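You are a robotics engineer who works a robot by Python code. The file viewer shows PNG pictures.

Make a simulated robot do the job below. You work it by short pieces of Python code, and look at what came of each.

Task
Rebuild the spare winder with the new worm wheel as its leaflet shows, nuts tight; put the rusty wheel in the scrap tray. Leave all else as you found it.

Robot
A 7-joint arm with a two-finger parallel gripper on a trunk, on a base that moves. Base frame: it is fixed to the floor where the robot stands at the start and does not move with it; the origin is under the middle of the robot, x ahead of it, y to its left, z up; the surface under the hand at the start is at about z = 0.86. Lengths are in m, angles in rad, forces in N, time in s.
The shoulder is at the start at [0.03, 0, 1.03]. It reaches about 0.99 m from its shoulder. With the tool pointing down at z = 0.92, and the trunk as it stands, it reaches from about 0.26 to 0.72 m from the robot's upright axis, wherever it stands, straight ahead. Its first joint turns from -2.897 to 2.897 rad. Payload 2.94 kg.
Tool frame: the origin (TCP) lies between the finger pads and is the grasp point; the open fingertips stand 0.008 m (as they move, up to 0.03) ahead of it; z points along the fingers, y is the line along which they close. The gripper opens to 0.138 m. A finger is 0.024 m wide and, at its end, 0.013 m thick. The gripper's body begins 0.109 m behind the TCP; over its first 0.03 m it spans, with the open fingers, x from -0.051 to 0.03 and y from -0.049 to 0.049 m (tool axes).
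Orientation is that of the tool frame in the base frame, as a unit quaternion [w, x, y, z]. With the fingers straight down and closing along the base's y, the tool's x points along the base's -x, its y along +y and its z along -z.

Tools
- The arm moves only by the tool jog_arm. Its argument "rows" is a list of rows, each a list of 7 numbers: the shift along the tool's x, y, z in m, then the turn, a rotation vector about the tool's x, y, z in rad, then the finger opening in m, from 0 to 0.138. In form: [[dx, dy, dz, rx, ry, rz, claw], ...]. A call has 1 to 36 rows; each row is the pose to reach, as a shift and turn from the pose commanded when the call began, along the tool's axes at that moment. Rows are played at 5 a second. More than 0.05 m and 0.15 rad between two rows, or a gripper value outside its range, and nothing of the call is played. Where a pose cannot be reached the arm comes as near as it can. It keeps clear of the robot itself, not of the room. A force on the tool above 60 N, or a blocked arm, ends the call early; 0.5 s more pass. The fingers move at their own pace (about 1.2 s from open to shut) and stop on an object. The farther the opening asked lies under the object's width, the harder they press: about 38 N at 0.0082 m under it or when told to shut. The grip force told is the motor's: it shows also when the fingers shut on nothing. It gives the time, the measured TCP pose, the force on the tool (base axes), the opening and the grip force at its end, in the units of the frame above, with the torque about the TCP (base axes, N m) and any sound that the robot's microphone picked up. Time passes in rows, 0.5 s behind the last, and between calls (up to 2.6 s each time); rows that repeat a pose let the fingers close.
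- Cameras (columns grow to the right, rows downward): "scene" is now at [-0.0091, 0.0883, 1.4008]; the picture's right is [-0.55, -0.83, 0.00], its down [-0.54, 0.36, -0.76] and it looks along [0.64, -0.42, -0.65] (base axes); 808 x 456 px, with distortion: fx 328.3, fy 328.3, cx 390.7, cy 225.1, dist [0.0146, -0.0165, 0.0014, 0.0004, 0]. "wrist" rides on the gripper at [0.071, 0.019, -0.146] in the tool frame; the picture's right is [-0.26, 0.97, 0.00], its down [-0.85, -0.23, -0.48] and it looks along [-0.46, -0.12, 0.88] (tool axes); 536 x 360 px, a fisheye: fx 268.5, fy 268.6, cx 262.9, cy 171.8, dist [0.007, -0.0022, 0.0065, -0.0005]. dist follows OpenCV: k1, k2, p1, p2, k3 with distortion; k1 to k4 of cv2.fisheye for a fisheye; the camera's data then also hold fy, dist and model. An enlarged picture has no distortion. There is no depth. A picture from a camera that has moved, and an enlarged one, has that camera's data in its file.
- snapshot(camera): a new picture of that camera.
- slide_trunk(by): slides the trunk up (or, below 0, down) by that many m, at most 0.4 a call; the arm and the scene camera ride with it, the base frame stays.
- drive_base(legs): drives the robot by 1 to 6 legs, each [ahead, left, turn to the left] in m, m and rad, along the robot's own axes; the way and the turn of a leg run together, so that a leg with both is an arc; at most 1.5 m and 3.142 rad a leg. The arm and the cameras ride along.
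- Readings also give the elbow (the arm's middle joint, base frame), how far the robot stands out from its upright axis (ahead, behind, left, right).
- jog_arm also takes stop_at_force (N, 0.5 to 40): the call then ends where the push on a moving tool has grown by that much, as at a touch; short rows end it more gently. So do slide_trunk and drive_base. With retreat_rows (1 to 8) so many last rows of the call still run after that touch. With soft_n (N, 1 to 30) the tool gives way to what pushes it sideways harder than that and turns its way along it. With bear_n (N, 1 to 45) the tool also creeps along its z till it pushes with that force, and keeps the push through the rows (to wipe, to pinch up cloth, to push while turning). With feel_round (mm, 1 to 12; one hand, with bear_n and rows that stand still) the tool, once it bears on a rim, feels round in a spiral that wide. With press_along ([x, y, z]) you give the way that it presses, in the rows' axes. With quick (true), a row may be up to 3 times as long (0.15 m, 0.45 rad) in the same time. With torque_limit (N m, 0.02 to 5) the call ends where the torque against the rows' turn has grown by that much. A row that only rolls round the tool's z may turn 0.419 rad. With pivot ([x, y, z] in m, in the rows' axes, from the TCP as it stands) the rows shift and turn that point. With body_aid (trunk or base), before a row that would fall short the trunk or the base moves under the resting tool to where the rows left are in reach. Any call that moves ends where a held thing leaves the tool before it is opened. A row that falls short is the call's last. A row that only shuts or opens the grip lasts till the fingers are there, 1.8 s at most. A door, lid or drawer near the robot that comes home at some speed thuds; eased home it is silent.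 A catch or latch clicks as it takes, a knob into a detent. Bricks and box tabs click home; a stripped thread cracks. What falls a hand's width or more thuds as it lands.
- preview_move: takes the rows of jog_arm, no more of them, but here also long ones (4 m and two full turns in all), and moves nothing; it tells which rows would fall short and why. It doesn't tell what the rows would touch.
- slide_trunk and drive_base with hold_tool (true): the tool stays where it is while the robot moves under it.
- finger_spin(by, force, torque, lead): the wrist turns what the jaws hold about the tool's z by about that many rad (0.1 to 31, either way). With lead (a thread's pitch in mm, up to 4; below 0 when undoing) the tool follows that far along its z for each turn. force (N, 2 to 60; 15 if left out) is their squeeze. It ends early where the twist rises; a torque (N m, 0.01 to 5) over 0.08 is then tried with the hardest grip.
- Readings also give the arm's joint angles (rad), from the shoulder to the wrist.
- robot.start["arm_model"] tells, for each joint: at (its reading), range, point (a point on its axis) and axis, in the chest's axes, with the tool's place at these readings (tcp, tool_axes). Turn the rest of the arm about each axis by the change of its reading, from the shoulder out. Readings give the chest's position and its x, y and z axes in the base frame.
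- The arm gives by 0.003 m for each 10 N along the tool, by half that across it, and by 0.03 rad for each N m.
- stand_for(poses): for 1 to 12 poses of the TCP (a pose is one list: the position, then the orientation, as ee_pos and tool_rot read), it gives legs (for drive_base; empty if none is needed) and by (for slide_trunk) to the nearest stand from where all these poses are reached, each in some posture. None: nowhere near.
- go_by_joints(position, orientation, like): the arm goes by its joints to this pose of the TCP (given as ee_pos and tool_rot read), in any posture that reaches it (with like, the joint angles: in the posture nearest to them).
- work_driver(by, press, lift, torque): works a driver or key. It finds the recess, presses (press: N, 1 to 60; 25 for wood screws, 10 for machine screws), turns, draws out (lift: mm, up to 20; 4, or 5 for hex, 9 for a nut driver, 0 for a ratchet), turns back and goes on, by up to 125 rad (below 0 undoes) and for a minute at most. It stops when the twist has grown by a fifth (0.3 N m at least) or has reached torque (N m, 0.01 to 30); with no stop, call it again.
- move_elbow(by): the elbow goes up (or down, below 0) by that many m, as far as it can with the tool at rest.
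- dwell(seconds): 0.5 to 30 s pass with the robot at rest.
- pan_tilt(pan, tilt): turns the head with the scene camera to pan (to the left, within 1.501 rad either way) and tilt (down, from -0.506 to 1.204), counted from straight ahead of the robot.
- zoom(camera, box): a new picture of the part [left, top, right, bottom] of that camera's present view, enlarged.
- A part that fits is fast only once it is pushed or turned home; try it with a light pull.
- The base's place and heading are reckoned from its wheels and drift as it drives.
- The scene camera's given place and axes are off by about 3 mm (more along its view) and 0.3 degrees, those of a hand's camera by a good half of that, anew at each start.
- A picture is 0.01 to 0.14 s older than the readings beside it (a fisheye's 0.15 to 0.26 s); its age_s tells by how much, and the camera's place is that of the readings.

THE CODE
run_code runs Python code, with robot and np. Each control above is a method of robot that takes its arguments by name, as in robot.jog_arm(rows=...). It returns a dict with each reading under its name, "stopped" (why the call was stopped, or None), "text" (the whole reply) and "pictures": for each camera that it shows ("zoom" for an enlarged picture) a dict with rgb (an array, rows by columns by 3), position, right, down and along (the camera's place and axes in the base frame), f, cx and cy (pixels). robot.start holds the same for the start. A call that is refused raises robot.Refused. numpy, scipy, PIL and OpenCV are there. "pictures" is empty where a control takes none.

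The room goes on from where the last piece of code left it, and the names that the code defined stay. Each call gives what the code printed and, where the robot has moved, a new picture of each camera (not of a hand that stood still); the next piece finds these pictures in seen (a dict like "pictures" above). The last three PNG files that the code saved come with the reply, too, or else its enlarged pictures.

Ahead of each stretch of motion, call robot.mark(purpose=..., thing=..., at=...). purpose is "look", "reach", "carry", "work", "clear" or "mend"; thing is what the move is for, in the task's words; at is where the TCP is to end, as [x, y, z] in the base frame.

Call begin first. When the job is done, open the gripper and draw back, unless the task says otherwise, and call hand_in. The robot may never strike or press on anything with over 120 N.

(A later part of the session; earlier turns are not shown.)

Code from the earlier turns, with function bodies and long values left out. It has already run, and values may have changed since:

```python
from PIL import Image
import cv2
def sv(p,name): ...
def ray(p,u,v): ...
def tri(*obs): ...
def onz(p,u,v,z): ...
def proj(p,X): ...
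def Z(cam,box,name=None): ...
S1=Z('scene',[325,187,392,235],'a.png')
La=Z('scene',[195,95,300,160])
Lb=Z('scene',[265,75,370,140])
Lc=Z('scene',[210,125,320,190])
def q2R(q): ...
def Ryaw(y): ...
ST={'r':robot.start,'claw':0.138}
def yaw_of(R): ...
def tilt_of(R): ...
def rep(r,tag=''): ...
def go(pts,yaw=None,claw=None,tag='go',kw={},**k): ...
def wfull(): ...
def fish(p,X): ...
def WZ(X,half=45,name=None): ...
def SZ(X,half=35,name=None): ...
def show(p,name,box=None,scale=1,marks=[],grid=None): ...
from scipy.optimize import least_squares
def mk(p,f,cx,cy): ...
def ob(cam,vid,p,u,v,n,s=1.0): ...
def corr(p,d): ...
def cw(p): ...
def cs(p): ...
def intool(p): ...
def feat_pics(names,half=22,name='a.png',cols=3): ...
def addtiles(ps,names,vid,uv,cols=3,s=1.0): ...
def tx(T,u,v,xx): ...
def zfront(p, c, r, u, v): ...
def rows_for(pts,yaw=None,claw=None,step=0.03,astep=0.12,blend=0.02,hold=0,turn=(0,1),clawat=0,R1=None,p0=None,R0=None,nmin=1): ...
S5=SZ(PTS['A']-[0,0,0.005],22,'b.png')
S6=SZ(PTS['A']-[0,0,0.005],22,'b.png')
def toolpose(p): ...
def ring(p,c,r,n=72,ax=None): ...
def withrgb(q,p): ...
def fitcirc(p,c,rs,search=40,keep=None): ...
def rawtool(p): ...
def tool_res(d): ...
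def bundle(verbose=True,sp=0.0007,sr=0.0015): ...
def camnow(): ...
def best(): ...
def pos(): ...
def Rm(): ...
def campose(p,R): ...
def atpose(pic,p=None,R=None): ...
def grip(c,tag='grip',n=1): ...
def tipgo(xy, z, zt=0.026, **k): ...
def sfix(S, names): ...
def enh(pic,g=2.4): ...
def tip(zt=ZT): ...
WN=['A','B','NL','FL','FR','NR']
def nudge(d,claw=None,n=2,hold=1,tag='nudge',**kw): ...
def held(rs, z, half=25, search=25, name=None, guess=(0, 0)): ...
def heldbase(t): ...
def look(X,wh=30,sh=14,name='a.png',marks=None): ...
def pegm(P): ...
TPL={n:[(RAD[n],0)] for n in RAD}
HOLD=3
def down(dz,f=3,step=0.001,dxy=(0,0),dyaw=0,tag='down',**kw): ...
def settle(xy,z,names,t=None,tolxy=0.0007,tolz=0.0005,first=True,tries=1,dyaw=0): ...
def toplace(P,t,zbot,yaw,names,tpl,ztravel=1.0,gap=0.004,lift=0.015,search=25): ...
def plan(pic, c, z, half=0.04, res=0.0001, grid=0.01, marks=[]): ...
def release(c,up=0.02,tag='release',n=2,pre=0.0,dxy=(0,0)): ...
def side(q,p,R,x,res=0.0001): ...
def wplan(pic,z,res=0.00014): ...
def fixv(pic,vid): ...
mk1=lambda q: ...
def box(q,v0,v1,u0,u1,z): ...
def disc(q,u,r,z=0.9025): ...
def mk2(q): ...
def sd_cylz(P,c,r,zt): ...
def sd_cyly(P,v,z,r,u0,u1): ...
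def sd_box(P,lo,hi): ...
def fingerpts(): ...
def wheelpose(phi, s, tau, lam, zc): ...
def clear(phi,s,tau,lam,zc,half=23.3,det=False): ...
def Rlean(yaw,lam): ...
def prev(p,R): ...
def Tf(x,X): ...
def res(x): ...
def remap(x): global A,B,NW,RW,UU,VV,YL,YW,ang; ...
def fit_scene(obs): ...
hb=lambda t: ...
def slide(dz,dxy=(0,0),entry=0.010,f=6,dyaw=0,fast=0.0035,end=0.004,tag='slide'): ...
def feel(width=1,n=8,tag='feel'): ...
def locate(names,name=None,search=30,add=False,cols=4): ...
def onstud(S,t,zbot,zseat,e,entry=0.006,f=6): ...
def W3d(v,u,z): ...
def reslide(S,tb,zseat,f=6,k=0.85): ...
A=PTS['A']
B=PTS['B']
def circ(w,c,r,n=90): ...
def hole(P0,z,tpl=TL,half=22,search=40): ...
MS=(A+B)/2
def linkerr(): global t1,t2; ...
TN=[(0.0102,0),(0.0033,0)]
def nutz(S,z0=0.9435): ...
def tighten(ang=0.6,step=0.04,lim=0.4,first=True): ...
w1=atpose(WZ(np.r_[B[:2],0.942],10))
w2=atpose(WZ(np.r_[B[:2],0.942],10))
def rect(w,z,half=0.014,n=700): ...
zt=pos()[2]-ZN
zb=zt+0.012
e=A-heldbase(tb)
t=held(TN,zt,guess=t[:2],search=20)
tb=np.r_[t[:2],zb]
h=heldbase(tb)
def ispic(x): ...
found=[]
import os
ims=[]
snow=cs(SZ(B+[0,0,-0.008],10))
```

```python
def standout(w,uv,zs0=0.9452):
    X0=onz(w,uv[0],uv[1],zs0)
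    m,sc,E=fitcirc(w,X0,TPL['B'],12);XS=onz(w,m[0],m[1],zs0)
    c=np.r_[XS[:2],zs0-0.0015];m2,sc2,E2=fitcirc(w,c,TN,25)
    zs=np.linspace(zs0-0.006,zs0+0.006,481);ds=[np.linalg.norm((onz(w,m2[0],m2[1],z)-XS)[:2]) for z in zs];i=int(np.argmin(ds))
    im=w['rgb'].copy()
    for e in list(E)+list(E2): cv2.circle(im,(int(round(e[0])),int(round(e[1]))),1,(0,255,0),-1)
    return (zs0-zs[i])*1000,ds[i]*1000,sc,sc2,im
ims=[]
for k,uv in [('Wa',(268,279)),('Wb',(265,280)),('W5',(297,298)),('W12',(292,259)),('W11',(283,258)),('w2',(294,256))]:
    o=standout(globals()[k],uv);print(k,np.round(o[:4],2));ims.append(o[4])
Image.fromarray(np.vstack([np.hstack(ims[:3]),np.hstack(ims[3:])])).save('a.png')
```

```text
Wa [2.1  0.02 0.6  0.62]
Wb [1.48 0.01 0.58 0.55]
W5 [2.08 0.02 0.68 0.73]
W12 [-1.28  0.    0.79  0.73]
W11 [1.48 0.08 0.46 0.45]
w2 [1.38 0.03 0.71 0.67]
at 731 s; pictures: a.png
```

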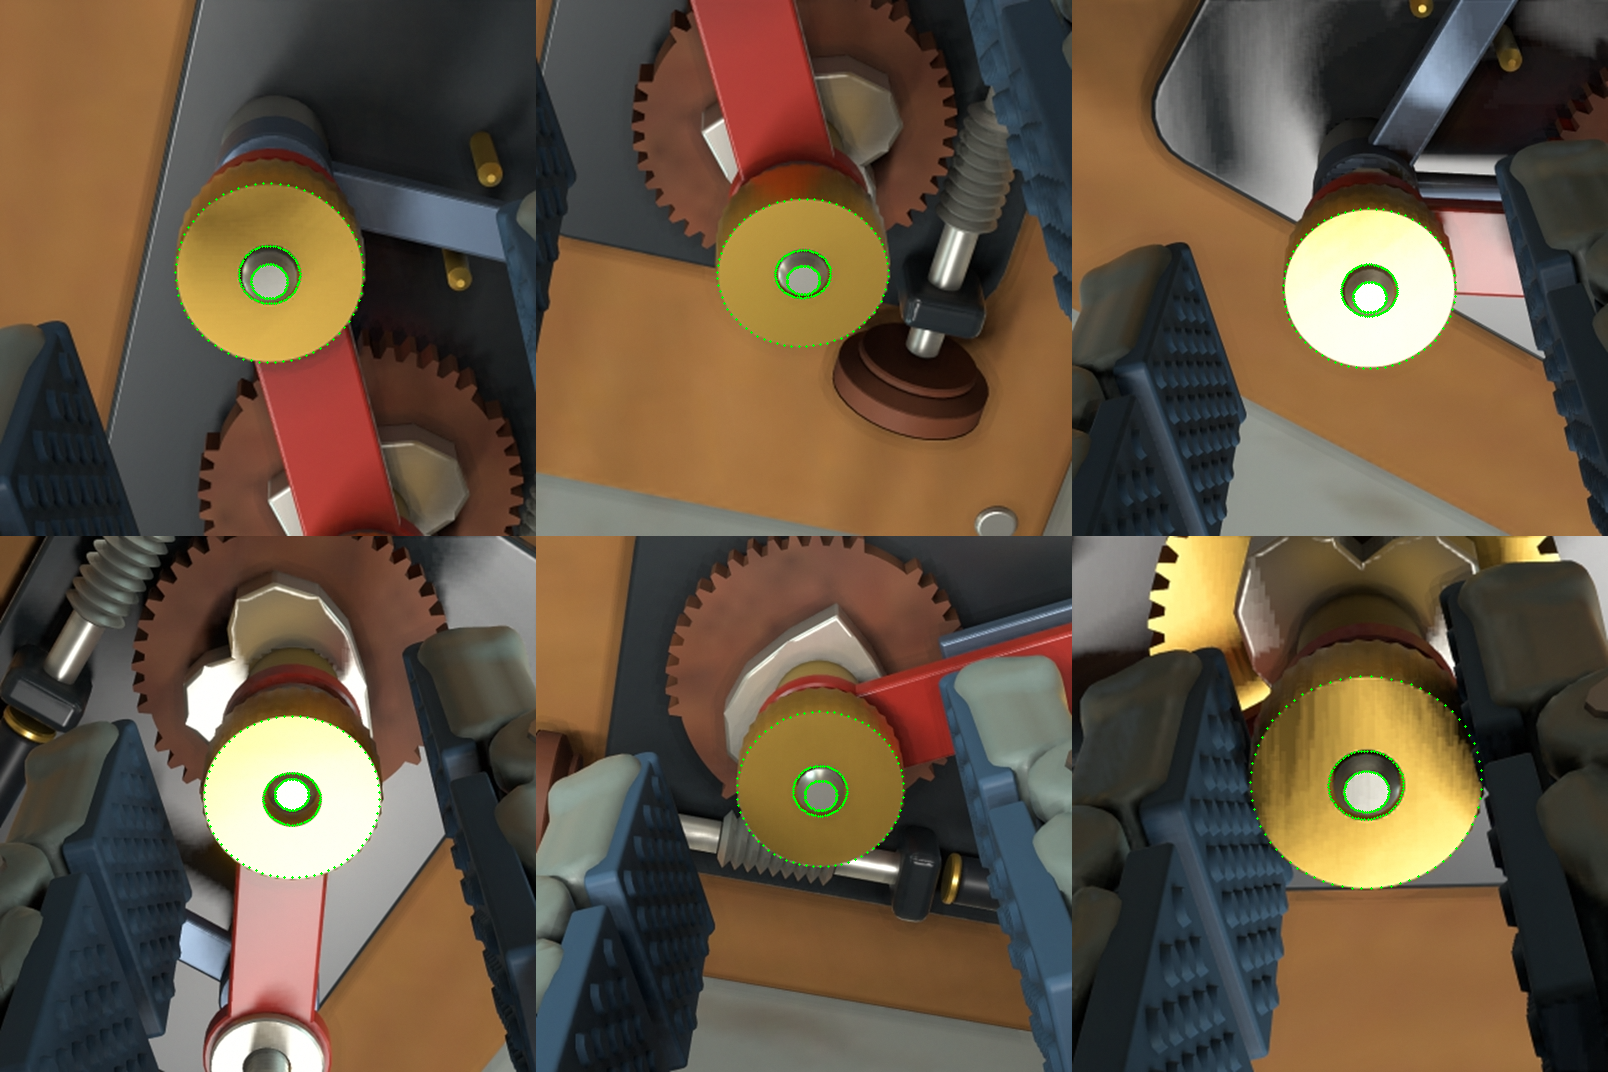

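```python
robot.mark(purpose='work',thing='nut',at=[float(A[0]),float(A[1]),0.961])
r=robot.finger_spin(by=19,lead=1,torque=0.3,force=25);rep(r,'spin');print(r['text'][r['text'].find('head pan'):]);ST['claw']=r['opening']
locate(WN);nutz(A,0.9445);print(r['joint angles'])
```

```text
spin t 789.0 p [ 0.5453 -0.1789  0.9605] yaw -2.0099 tilt [-0.0103  0.0124] F [0.4, 0.2, -0.4] T [0.02, -0.03, 0.01] op 0.0316 ff 0.0 stop: None
head pan, tilt: [-0.583, 0.702]
fingers rolled: 19.007
strokes: 7
locate [ 0.5448 -0.1788  0.9607] shift mm [-0.3  0.3  0. ] tilt [-0.0103  0.0119] yaw -2.0063 tip [ 0.5445 -0.1785  0.9361] {'A': (-0.9, -0.0), 'NL': (0.5, 0.2), 'FL': (0.1, 0.2), 'FR': (0.3, -0.1), 'NR': (1.0, -0.2)}
stud [ 0.078  -0.0648  0.    ] 0.6805685897625382 nut top z 0.94395 miss mm 0.005077189735200613 0.8095245048568276
[-0.609, 0.384, -0.689, 1.731, 0.279, 1.134, 1.836]
at 789 s; pictures: scene, wrist, n.png
```

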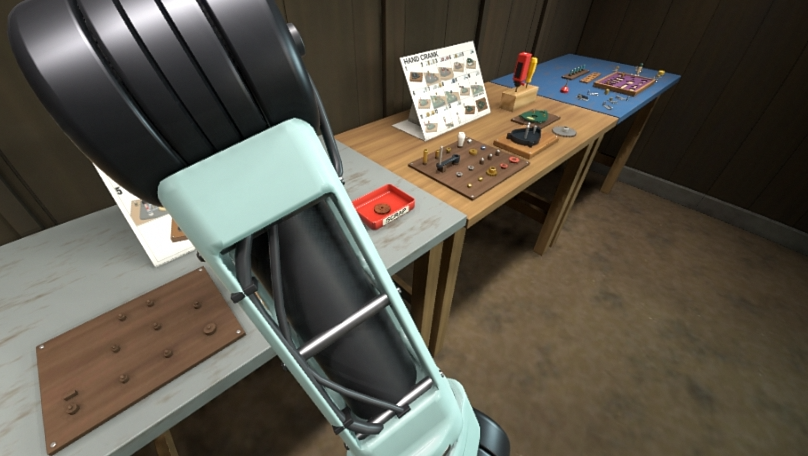

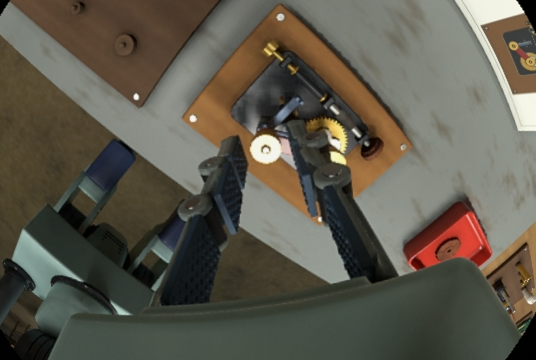

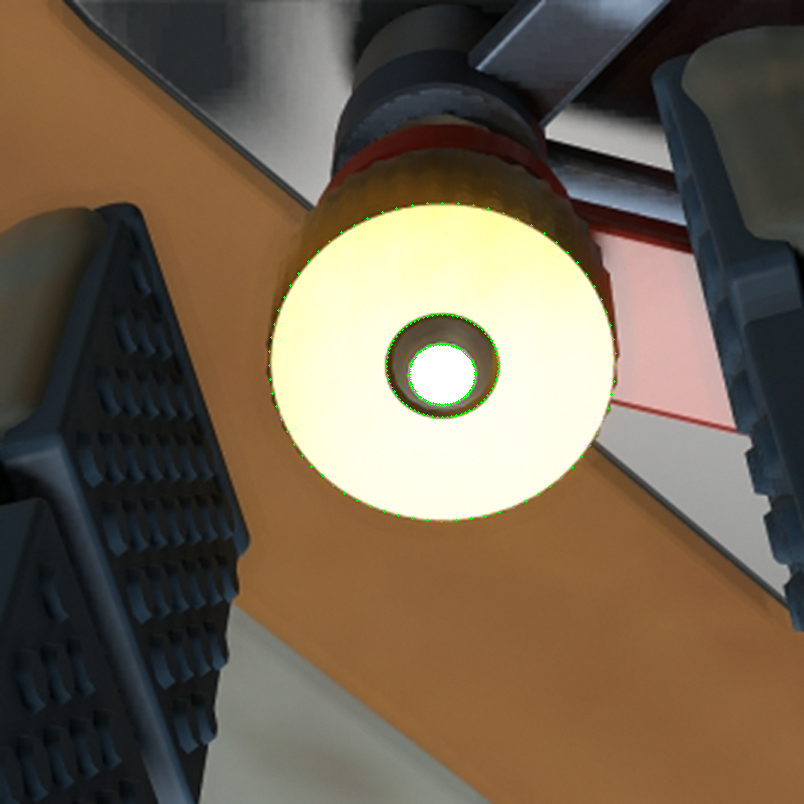

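```python
r=robot.finger_spin(by=8.5,lead=1,torque=0.3,force=25);rep(r,'spin');print(r['text'][r['text'].find('head pan'):]);ST['claw']=r['opening']
locate(WN);nutz(A,0.9435);print(r['joint angles'])
```

```text
spin t 821.1 p [ 0.5452 -0.177   0.9587] yaw -1.3938 tilt [-0.011   0.0118] F [-0.3, -1.1, -0.3] T [0.03, 0.02, -0.02] op 0.0316 ff 0.1 stop: the twist at the wrist rose to the torque asked for
head pan, tilt: [-0.583, 0.702]
fingers rolled: 6.37
strokes: 4
stopped: the twist at the wrist rose to the torque asked for
locate [ 0.5447 -0.1784  0.9591] shift mm [-0.1  0.   0.3] tilt [-0.01    0.0096] yaw -1.3942 tip [ 0.5445 -0.1782  0.9345] {'A': (-0.6, -0.2), 'NL': (0.3, 0.2), 'FL': (0.6, -0.2), 'NR': (0.3, 0.4)}
stud [ 0.0587 -0.0336  0.    ] 0.666166022135886 nut top z 0.943 miss mm 0.0043976280652972995 0.7123033968725477
[-0.518, 0.361, -0.567, 1.733, 0.223, 1.121, 1.271]
at 821 s; pictures: scene, wrist, n.png
```

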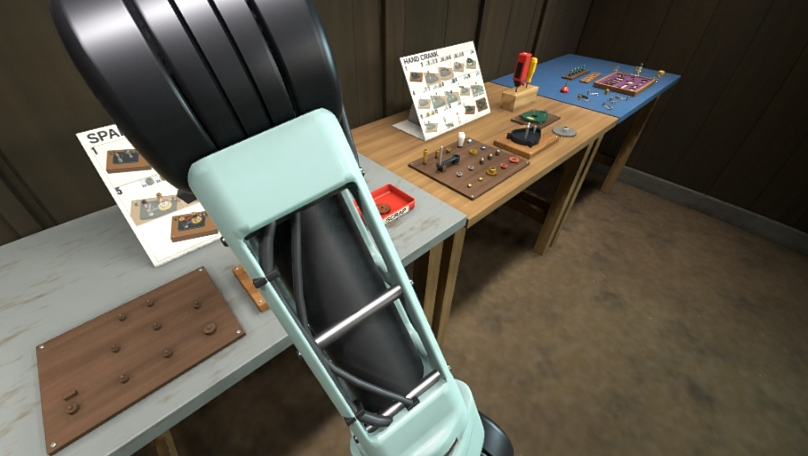

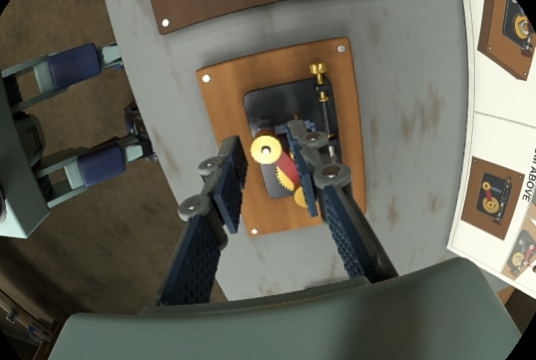

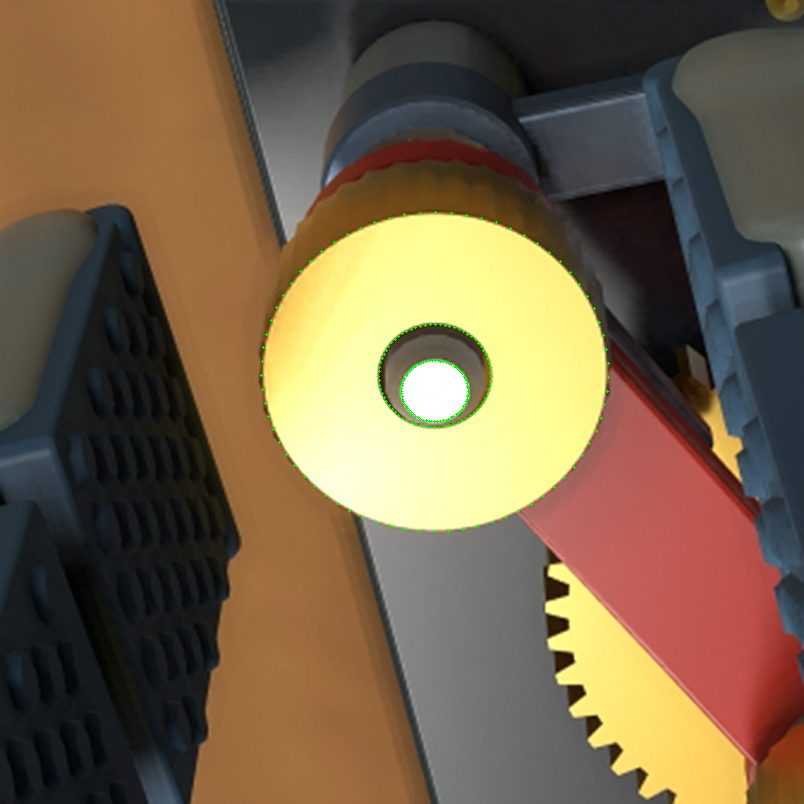

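```python
from scipy.ndimage import map_coordinates,gaussian_filter
def edgefit(w,c,r,dr=0.0006,n=120):
    g=gaussian_filter(w['rgb'].astype(float),(0.8,0.8,0));c=c.copy()
    for it in range(4):
        pts=[];wt=[]
        for a in np.linspace(0,2*np.pi,n,endpoint=False):
            u=np.array([np.cos(a),np.sin(a),0]);rs=np.linspace(r-dr,r+dr,61)
            Pw=c+rs[:,None]*u-w['position'];U=w['cx']+w['f']*(Pw@w['right'])/(Pw@w['along']);V=w['cy']+w['f']*(Pw@w['down'])/(Pw@w['along'])
            pr=np.stack([map_coordinates(g[...,k],[V,U],order=3,prefilter=False) for k in range(3)],1)
            d=np.linalg.norm(np.gradient(pr,axis=0),axis=1);i=int(d.argmax())
            if 3<i<57:
                k=d>0.6*d[i];k[:max(0,i-10)]=False;k[i+11:]=False
                pts.append((c+np.sum(rs[k]*d[k])/np.sum(d[k])*u)[:2]);wt.append(d[i])
        pts=np.array(pts)
        s=least_squares(lambda x:(np.linalg.norm(pts-x[:2],axis=1)-x[2])*1e4,np.r_[c[:2],r],loss='cauchy',f_scale=0.4,x_scale=1e-4)
        c[:2]=s.x[:2];r=s.x[2];dr=0.0004
    return c,r,np.median(np.abs(s.fun))*0.1
def standout2(w,uv=None,X0=None,zs0=0.9452):
    X0=onz(w,uv[0],uv[1],zs0) if X0 is None else X0
    m,sc,E=fitcirc(w,X0,TPL['B'],14);XS=onz(w,m[0],m[1],zs0)
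    cs_,rs_,e1=edgefit(w,XS,0.002)
    h=0.0016
    for it in range(3):
        cn,rn,e2=edgefit(w,np.r_[cs_[:2],zs0-h],0.0102,0.0008)
        d=cn-w['position'];k=d[:2]/d[2];dz=((cs_-cn)[:2]@k)/(k@k);miss=np.linalg.norm(cn[:2]+k*dz-cs_[:2]);h-=dz
    return np.round([h*1000,miss*1000,rs_*1000,rn*1000,e1,e2,np.degrees(np.arctan(np.linalg.norm(k)))],3)
for k,uv in [('Wa',(268,279)),('W5',(297,298)),('Wb',(265,280)),('W11',(283,258))]: print(k,standout2(globals()[k],uv))
print('B now w1',standout2(w1,X0=B.copy()));print('B now w2',standout2(w2,X0=B.copy()))
print('A now',standout2(atpose(WZ(A,12)),X0=A.copy()))
```

```text
Wa [ 2.134  0.007  1.967 10.133  0.012  0.013 19.681]
W5 [ 2.178  0.     1.98  10.074  0.007  0.006 22.665]
Wb [ 1.458  0.024  2.001 10.146  0.013  0.015 30.201]
W11 [ 1.371  0.041  1.975 10.136  0.002  0.041 22.203]
B now w1 [ 1.379  0.007  1.99  10.147  0.006  0.013 23.911]
B now w2 [ 1.379  0.007  1.977 10.14   0.013  0.017 23.953]
A now [ 2.246  0.004  1.987 10.127  0.007  0.006 23.356]
at 821 s; pictures: 3048_zoom.png
```

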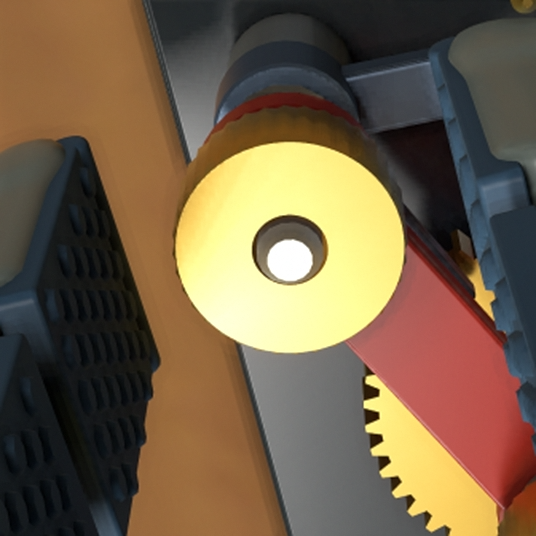

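```python
p=pos();tgt=[0.46,-0.30,1.07]
robot.mark(purpose='clear',thing='winder',at=tgt)
go([[p[0],p[1],1.01],tgt],yaw=-0.2,claw=0.06,clawat=0.3,turn=(0.2,1.0),hold=HOLD,step=0.027,astep=0.14)
Cn=MS+[0,0,-0.03]
wv=atpose(WZ(Cn,55));sv=cs(SZ(Cn,28))
show(wv,'a.png',None,1.8,[]);show(sv,'b.png',None,1.6,[])
Image.fromarray(np.vstack([La['rgb'],Lb['rgb'],Lc['rgb']])).save('c.png')
```

```text
go t 824.6 p [ 0.4593 -0.2982  1.0707] yaw -0.2043 tilt [-0.0018  0.0022] F [-0.5, 0.1, 0.5] T [0.0, -0.02, 0.02] op 0.0594 ff 0.1 stop: None
at 825 s; pictures: scene, wrist, a.png, b.png, c.png
```

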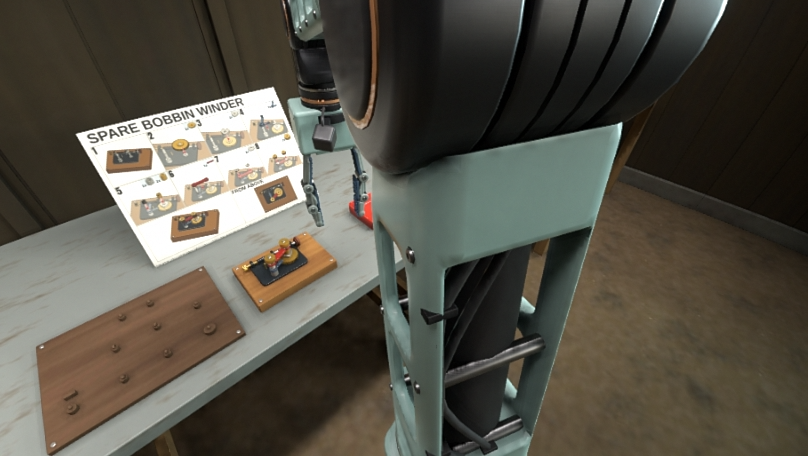

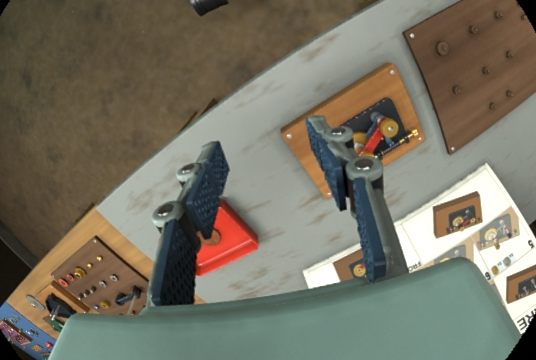

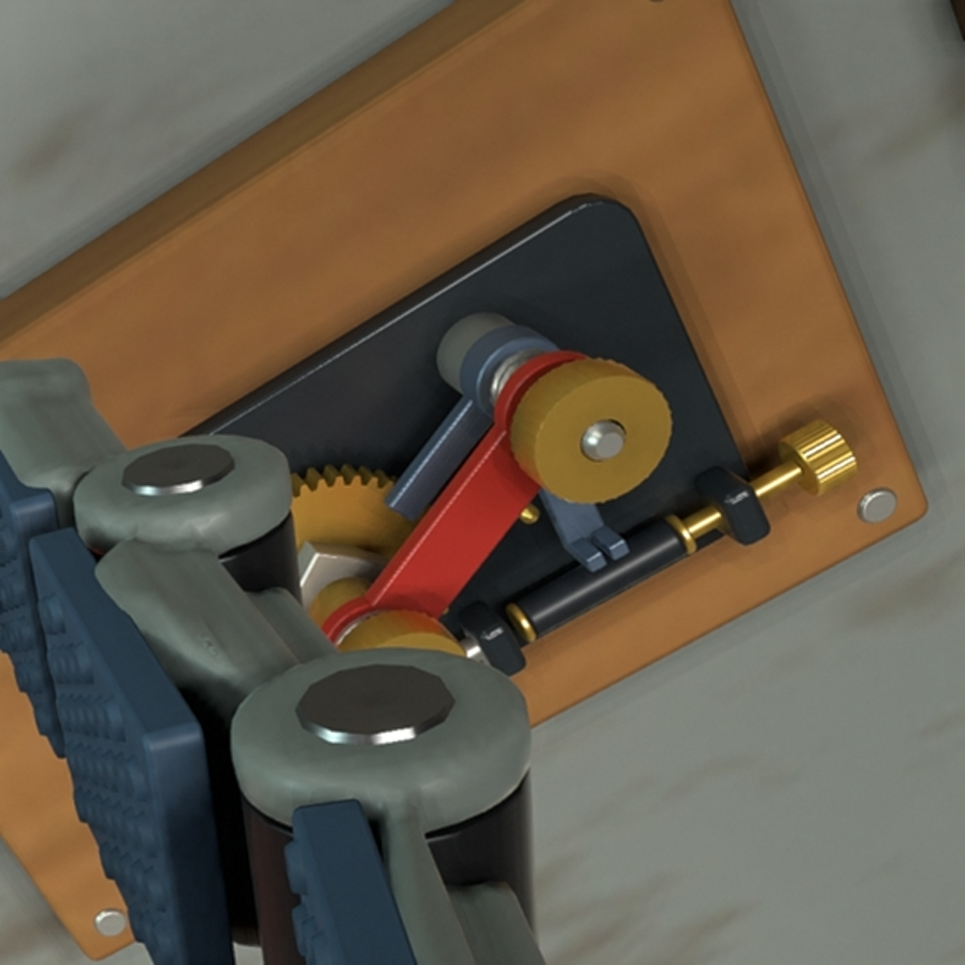

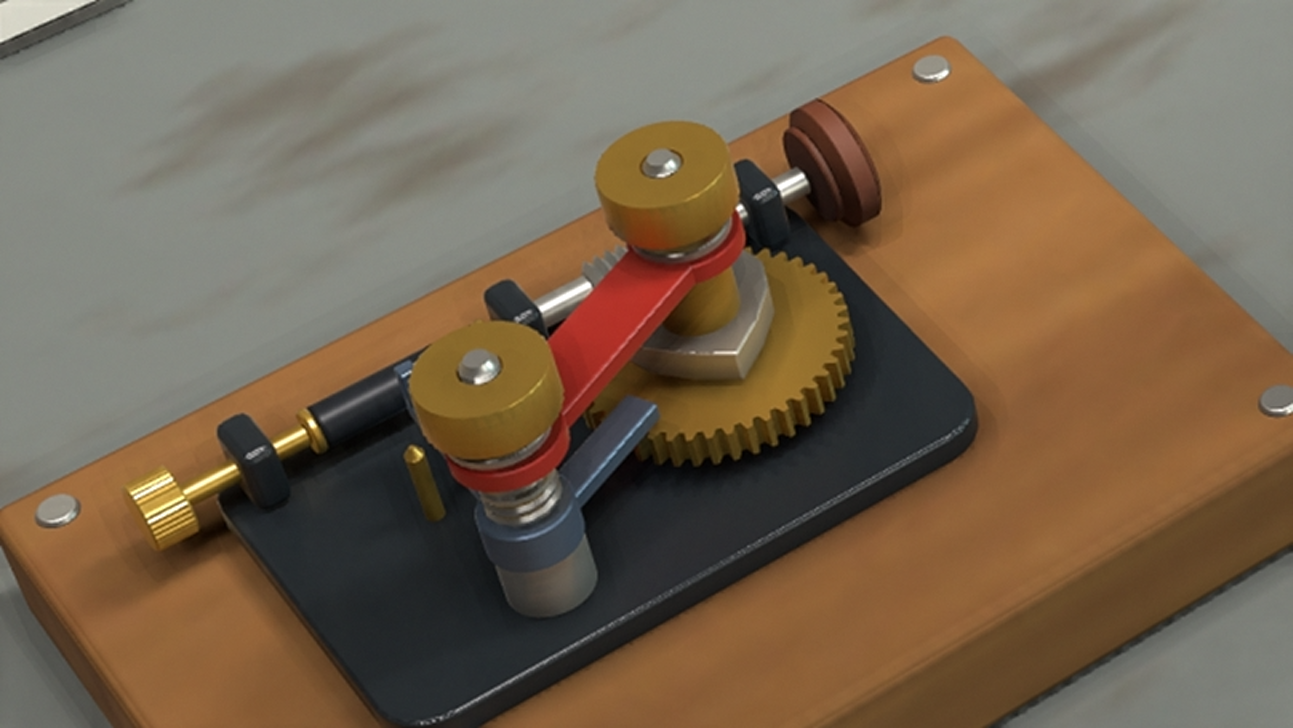

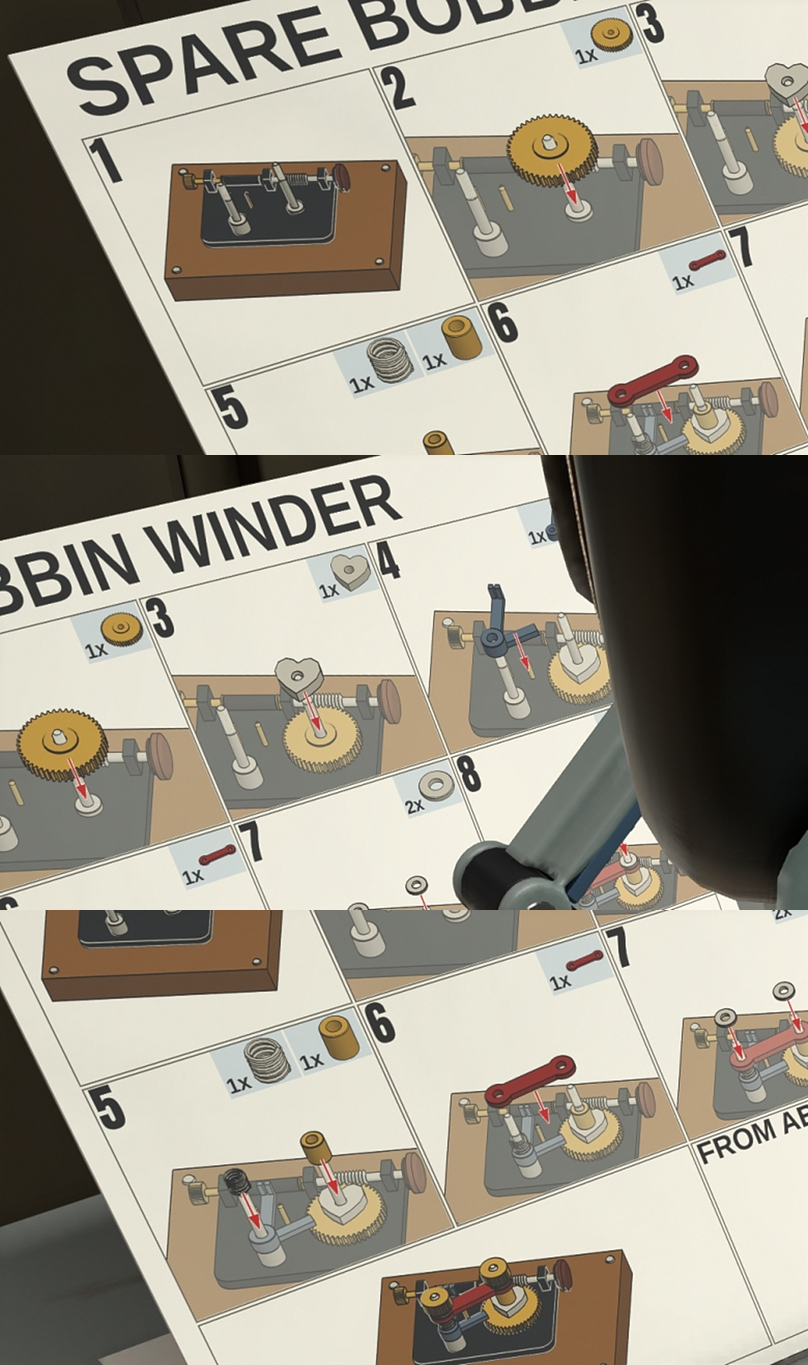

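```python
a=robot.zoom(camera='scene',box=[160,165,310,250])['pictures']['zoom']['rgb']
b=robot.zoom(camera='wrist',box=[175,190,270,285])['pictures']['zoom']['rgb']
Image.fromarray(cv2.resize(a,None,fx=1.6,fy=1.6,interpolation=cv2.INTER_CUBIC)).save('a.png');Image.fromarray(b).save('b.png')
s0=robot.start['pictures']['scene']['rgb'];Image.fromarray(s0).save('c.png')
```

```text
at 825 s; pictures: a.png, b.png, c.png
```

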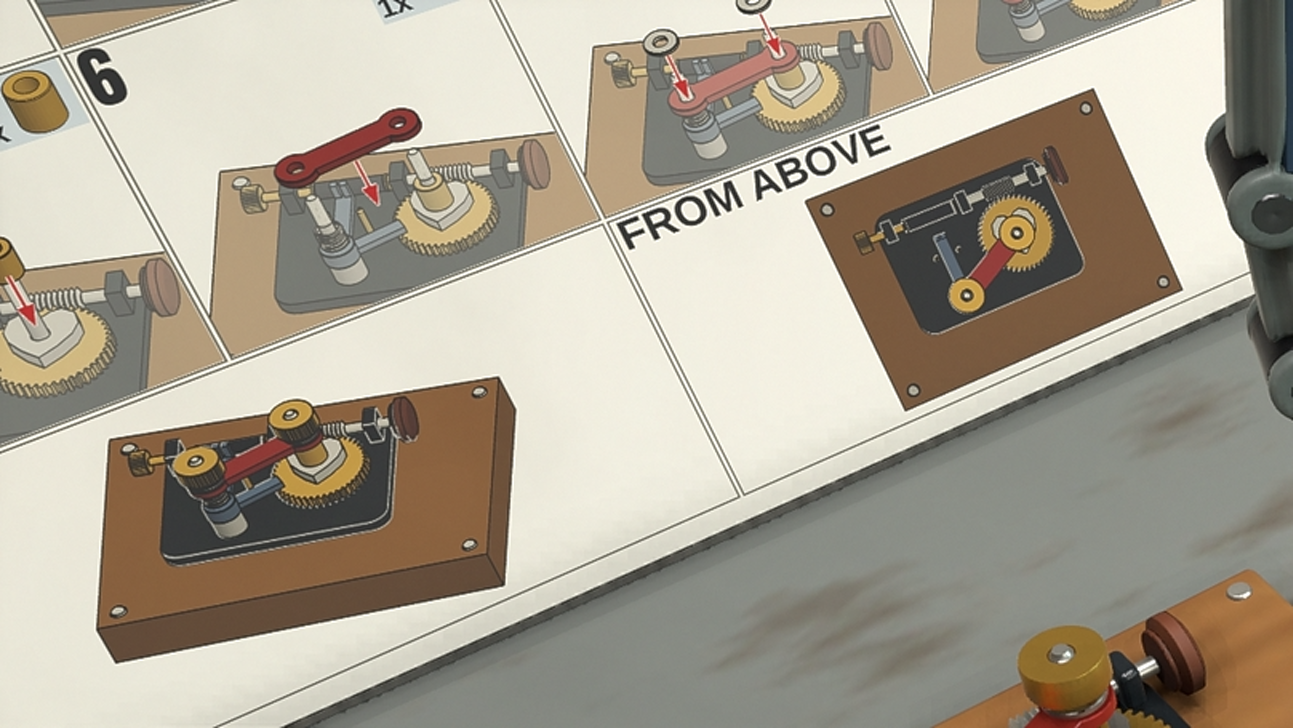

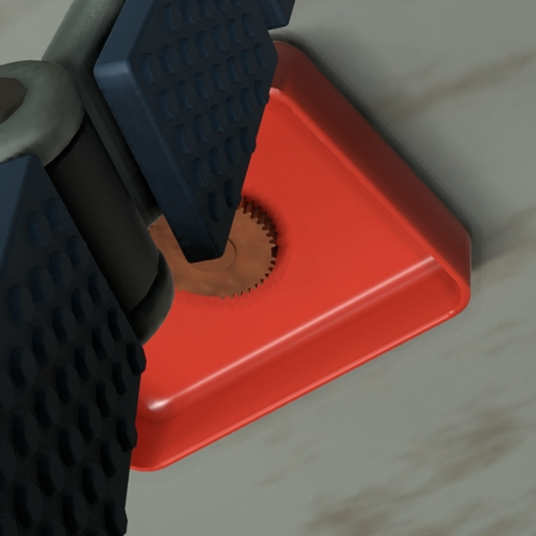

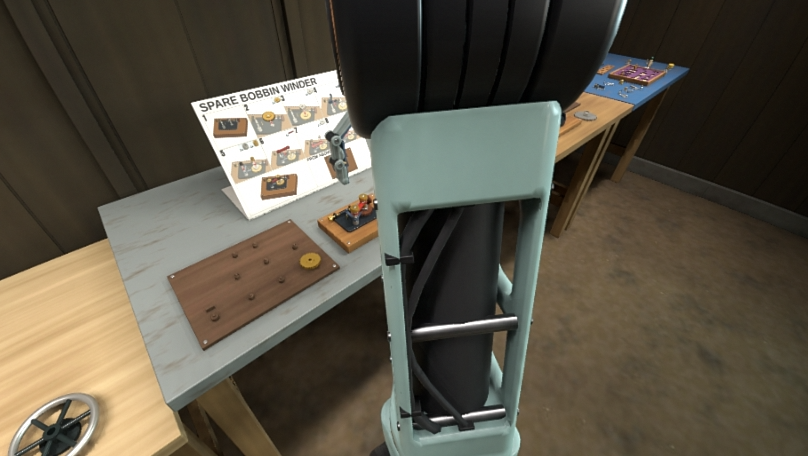

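Request:
hand_in()

```text
Handed in.
```

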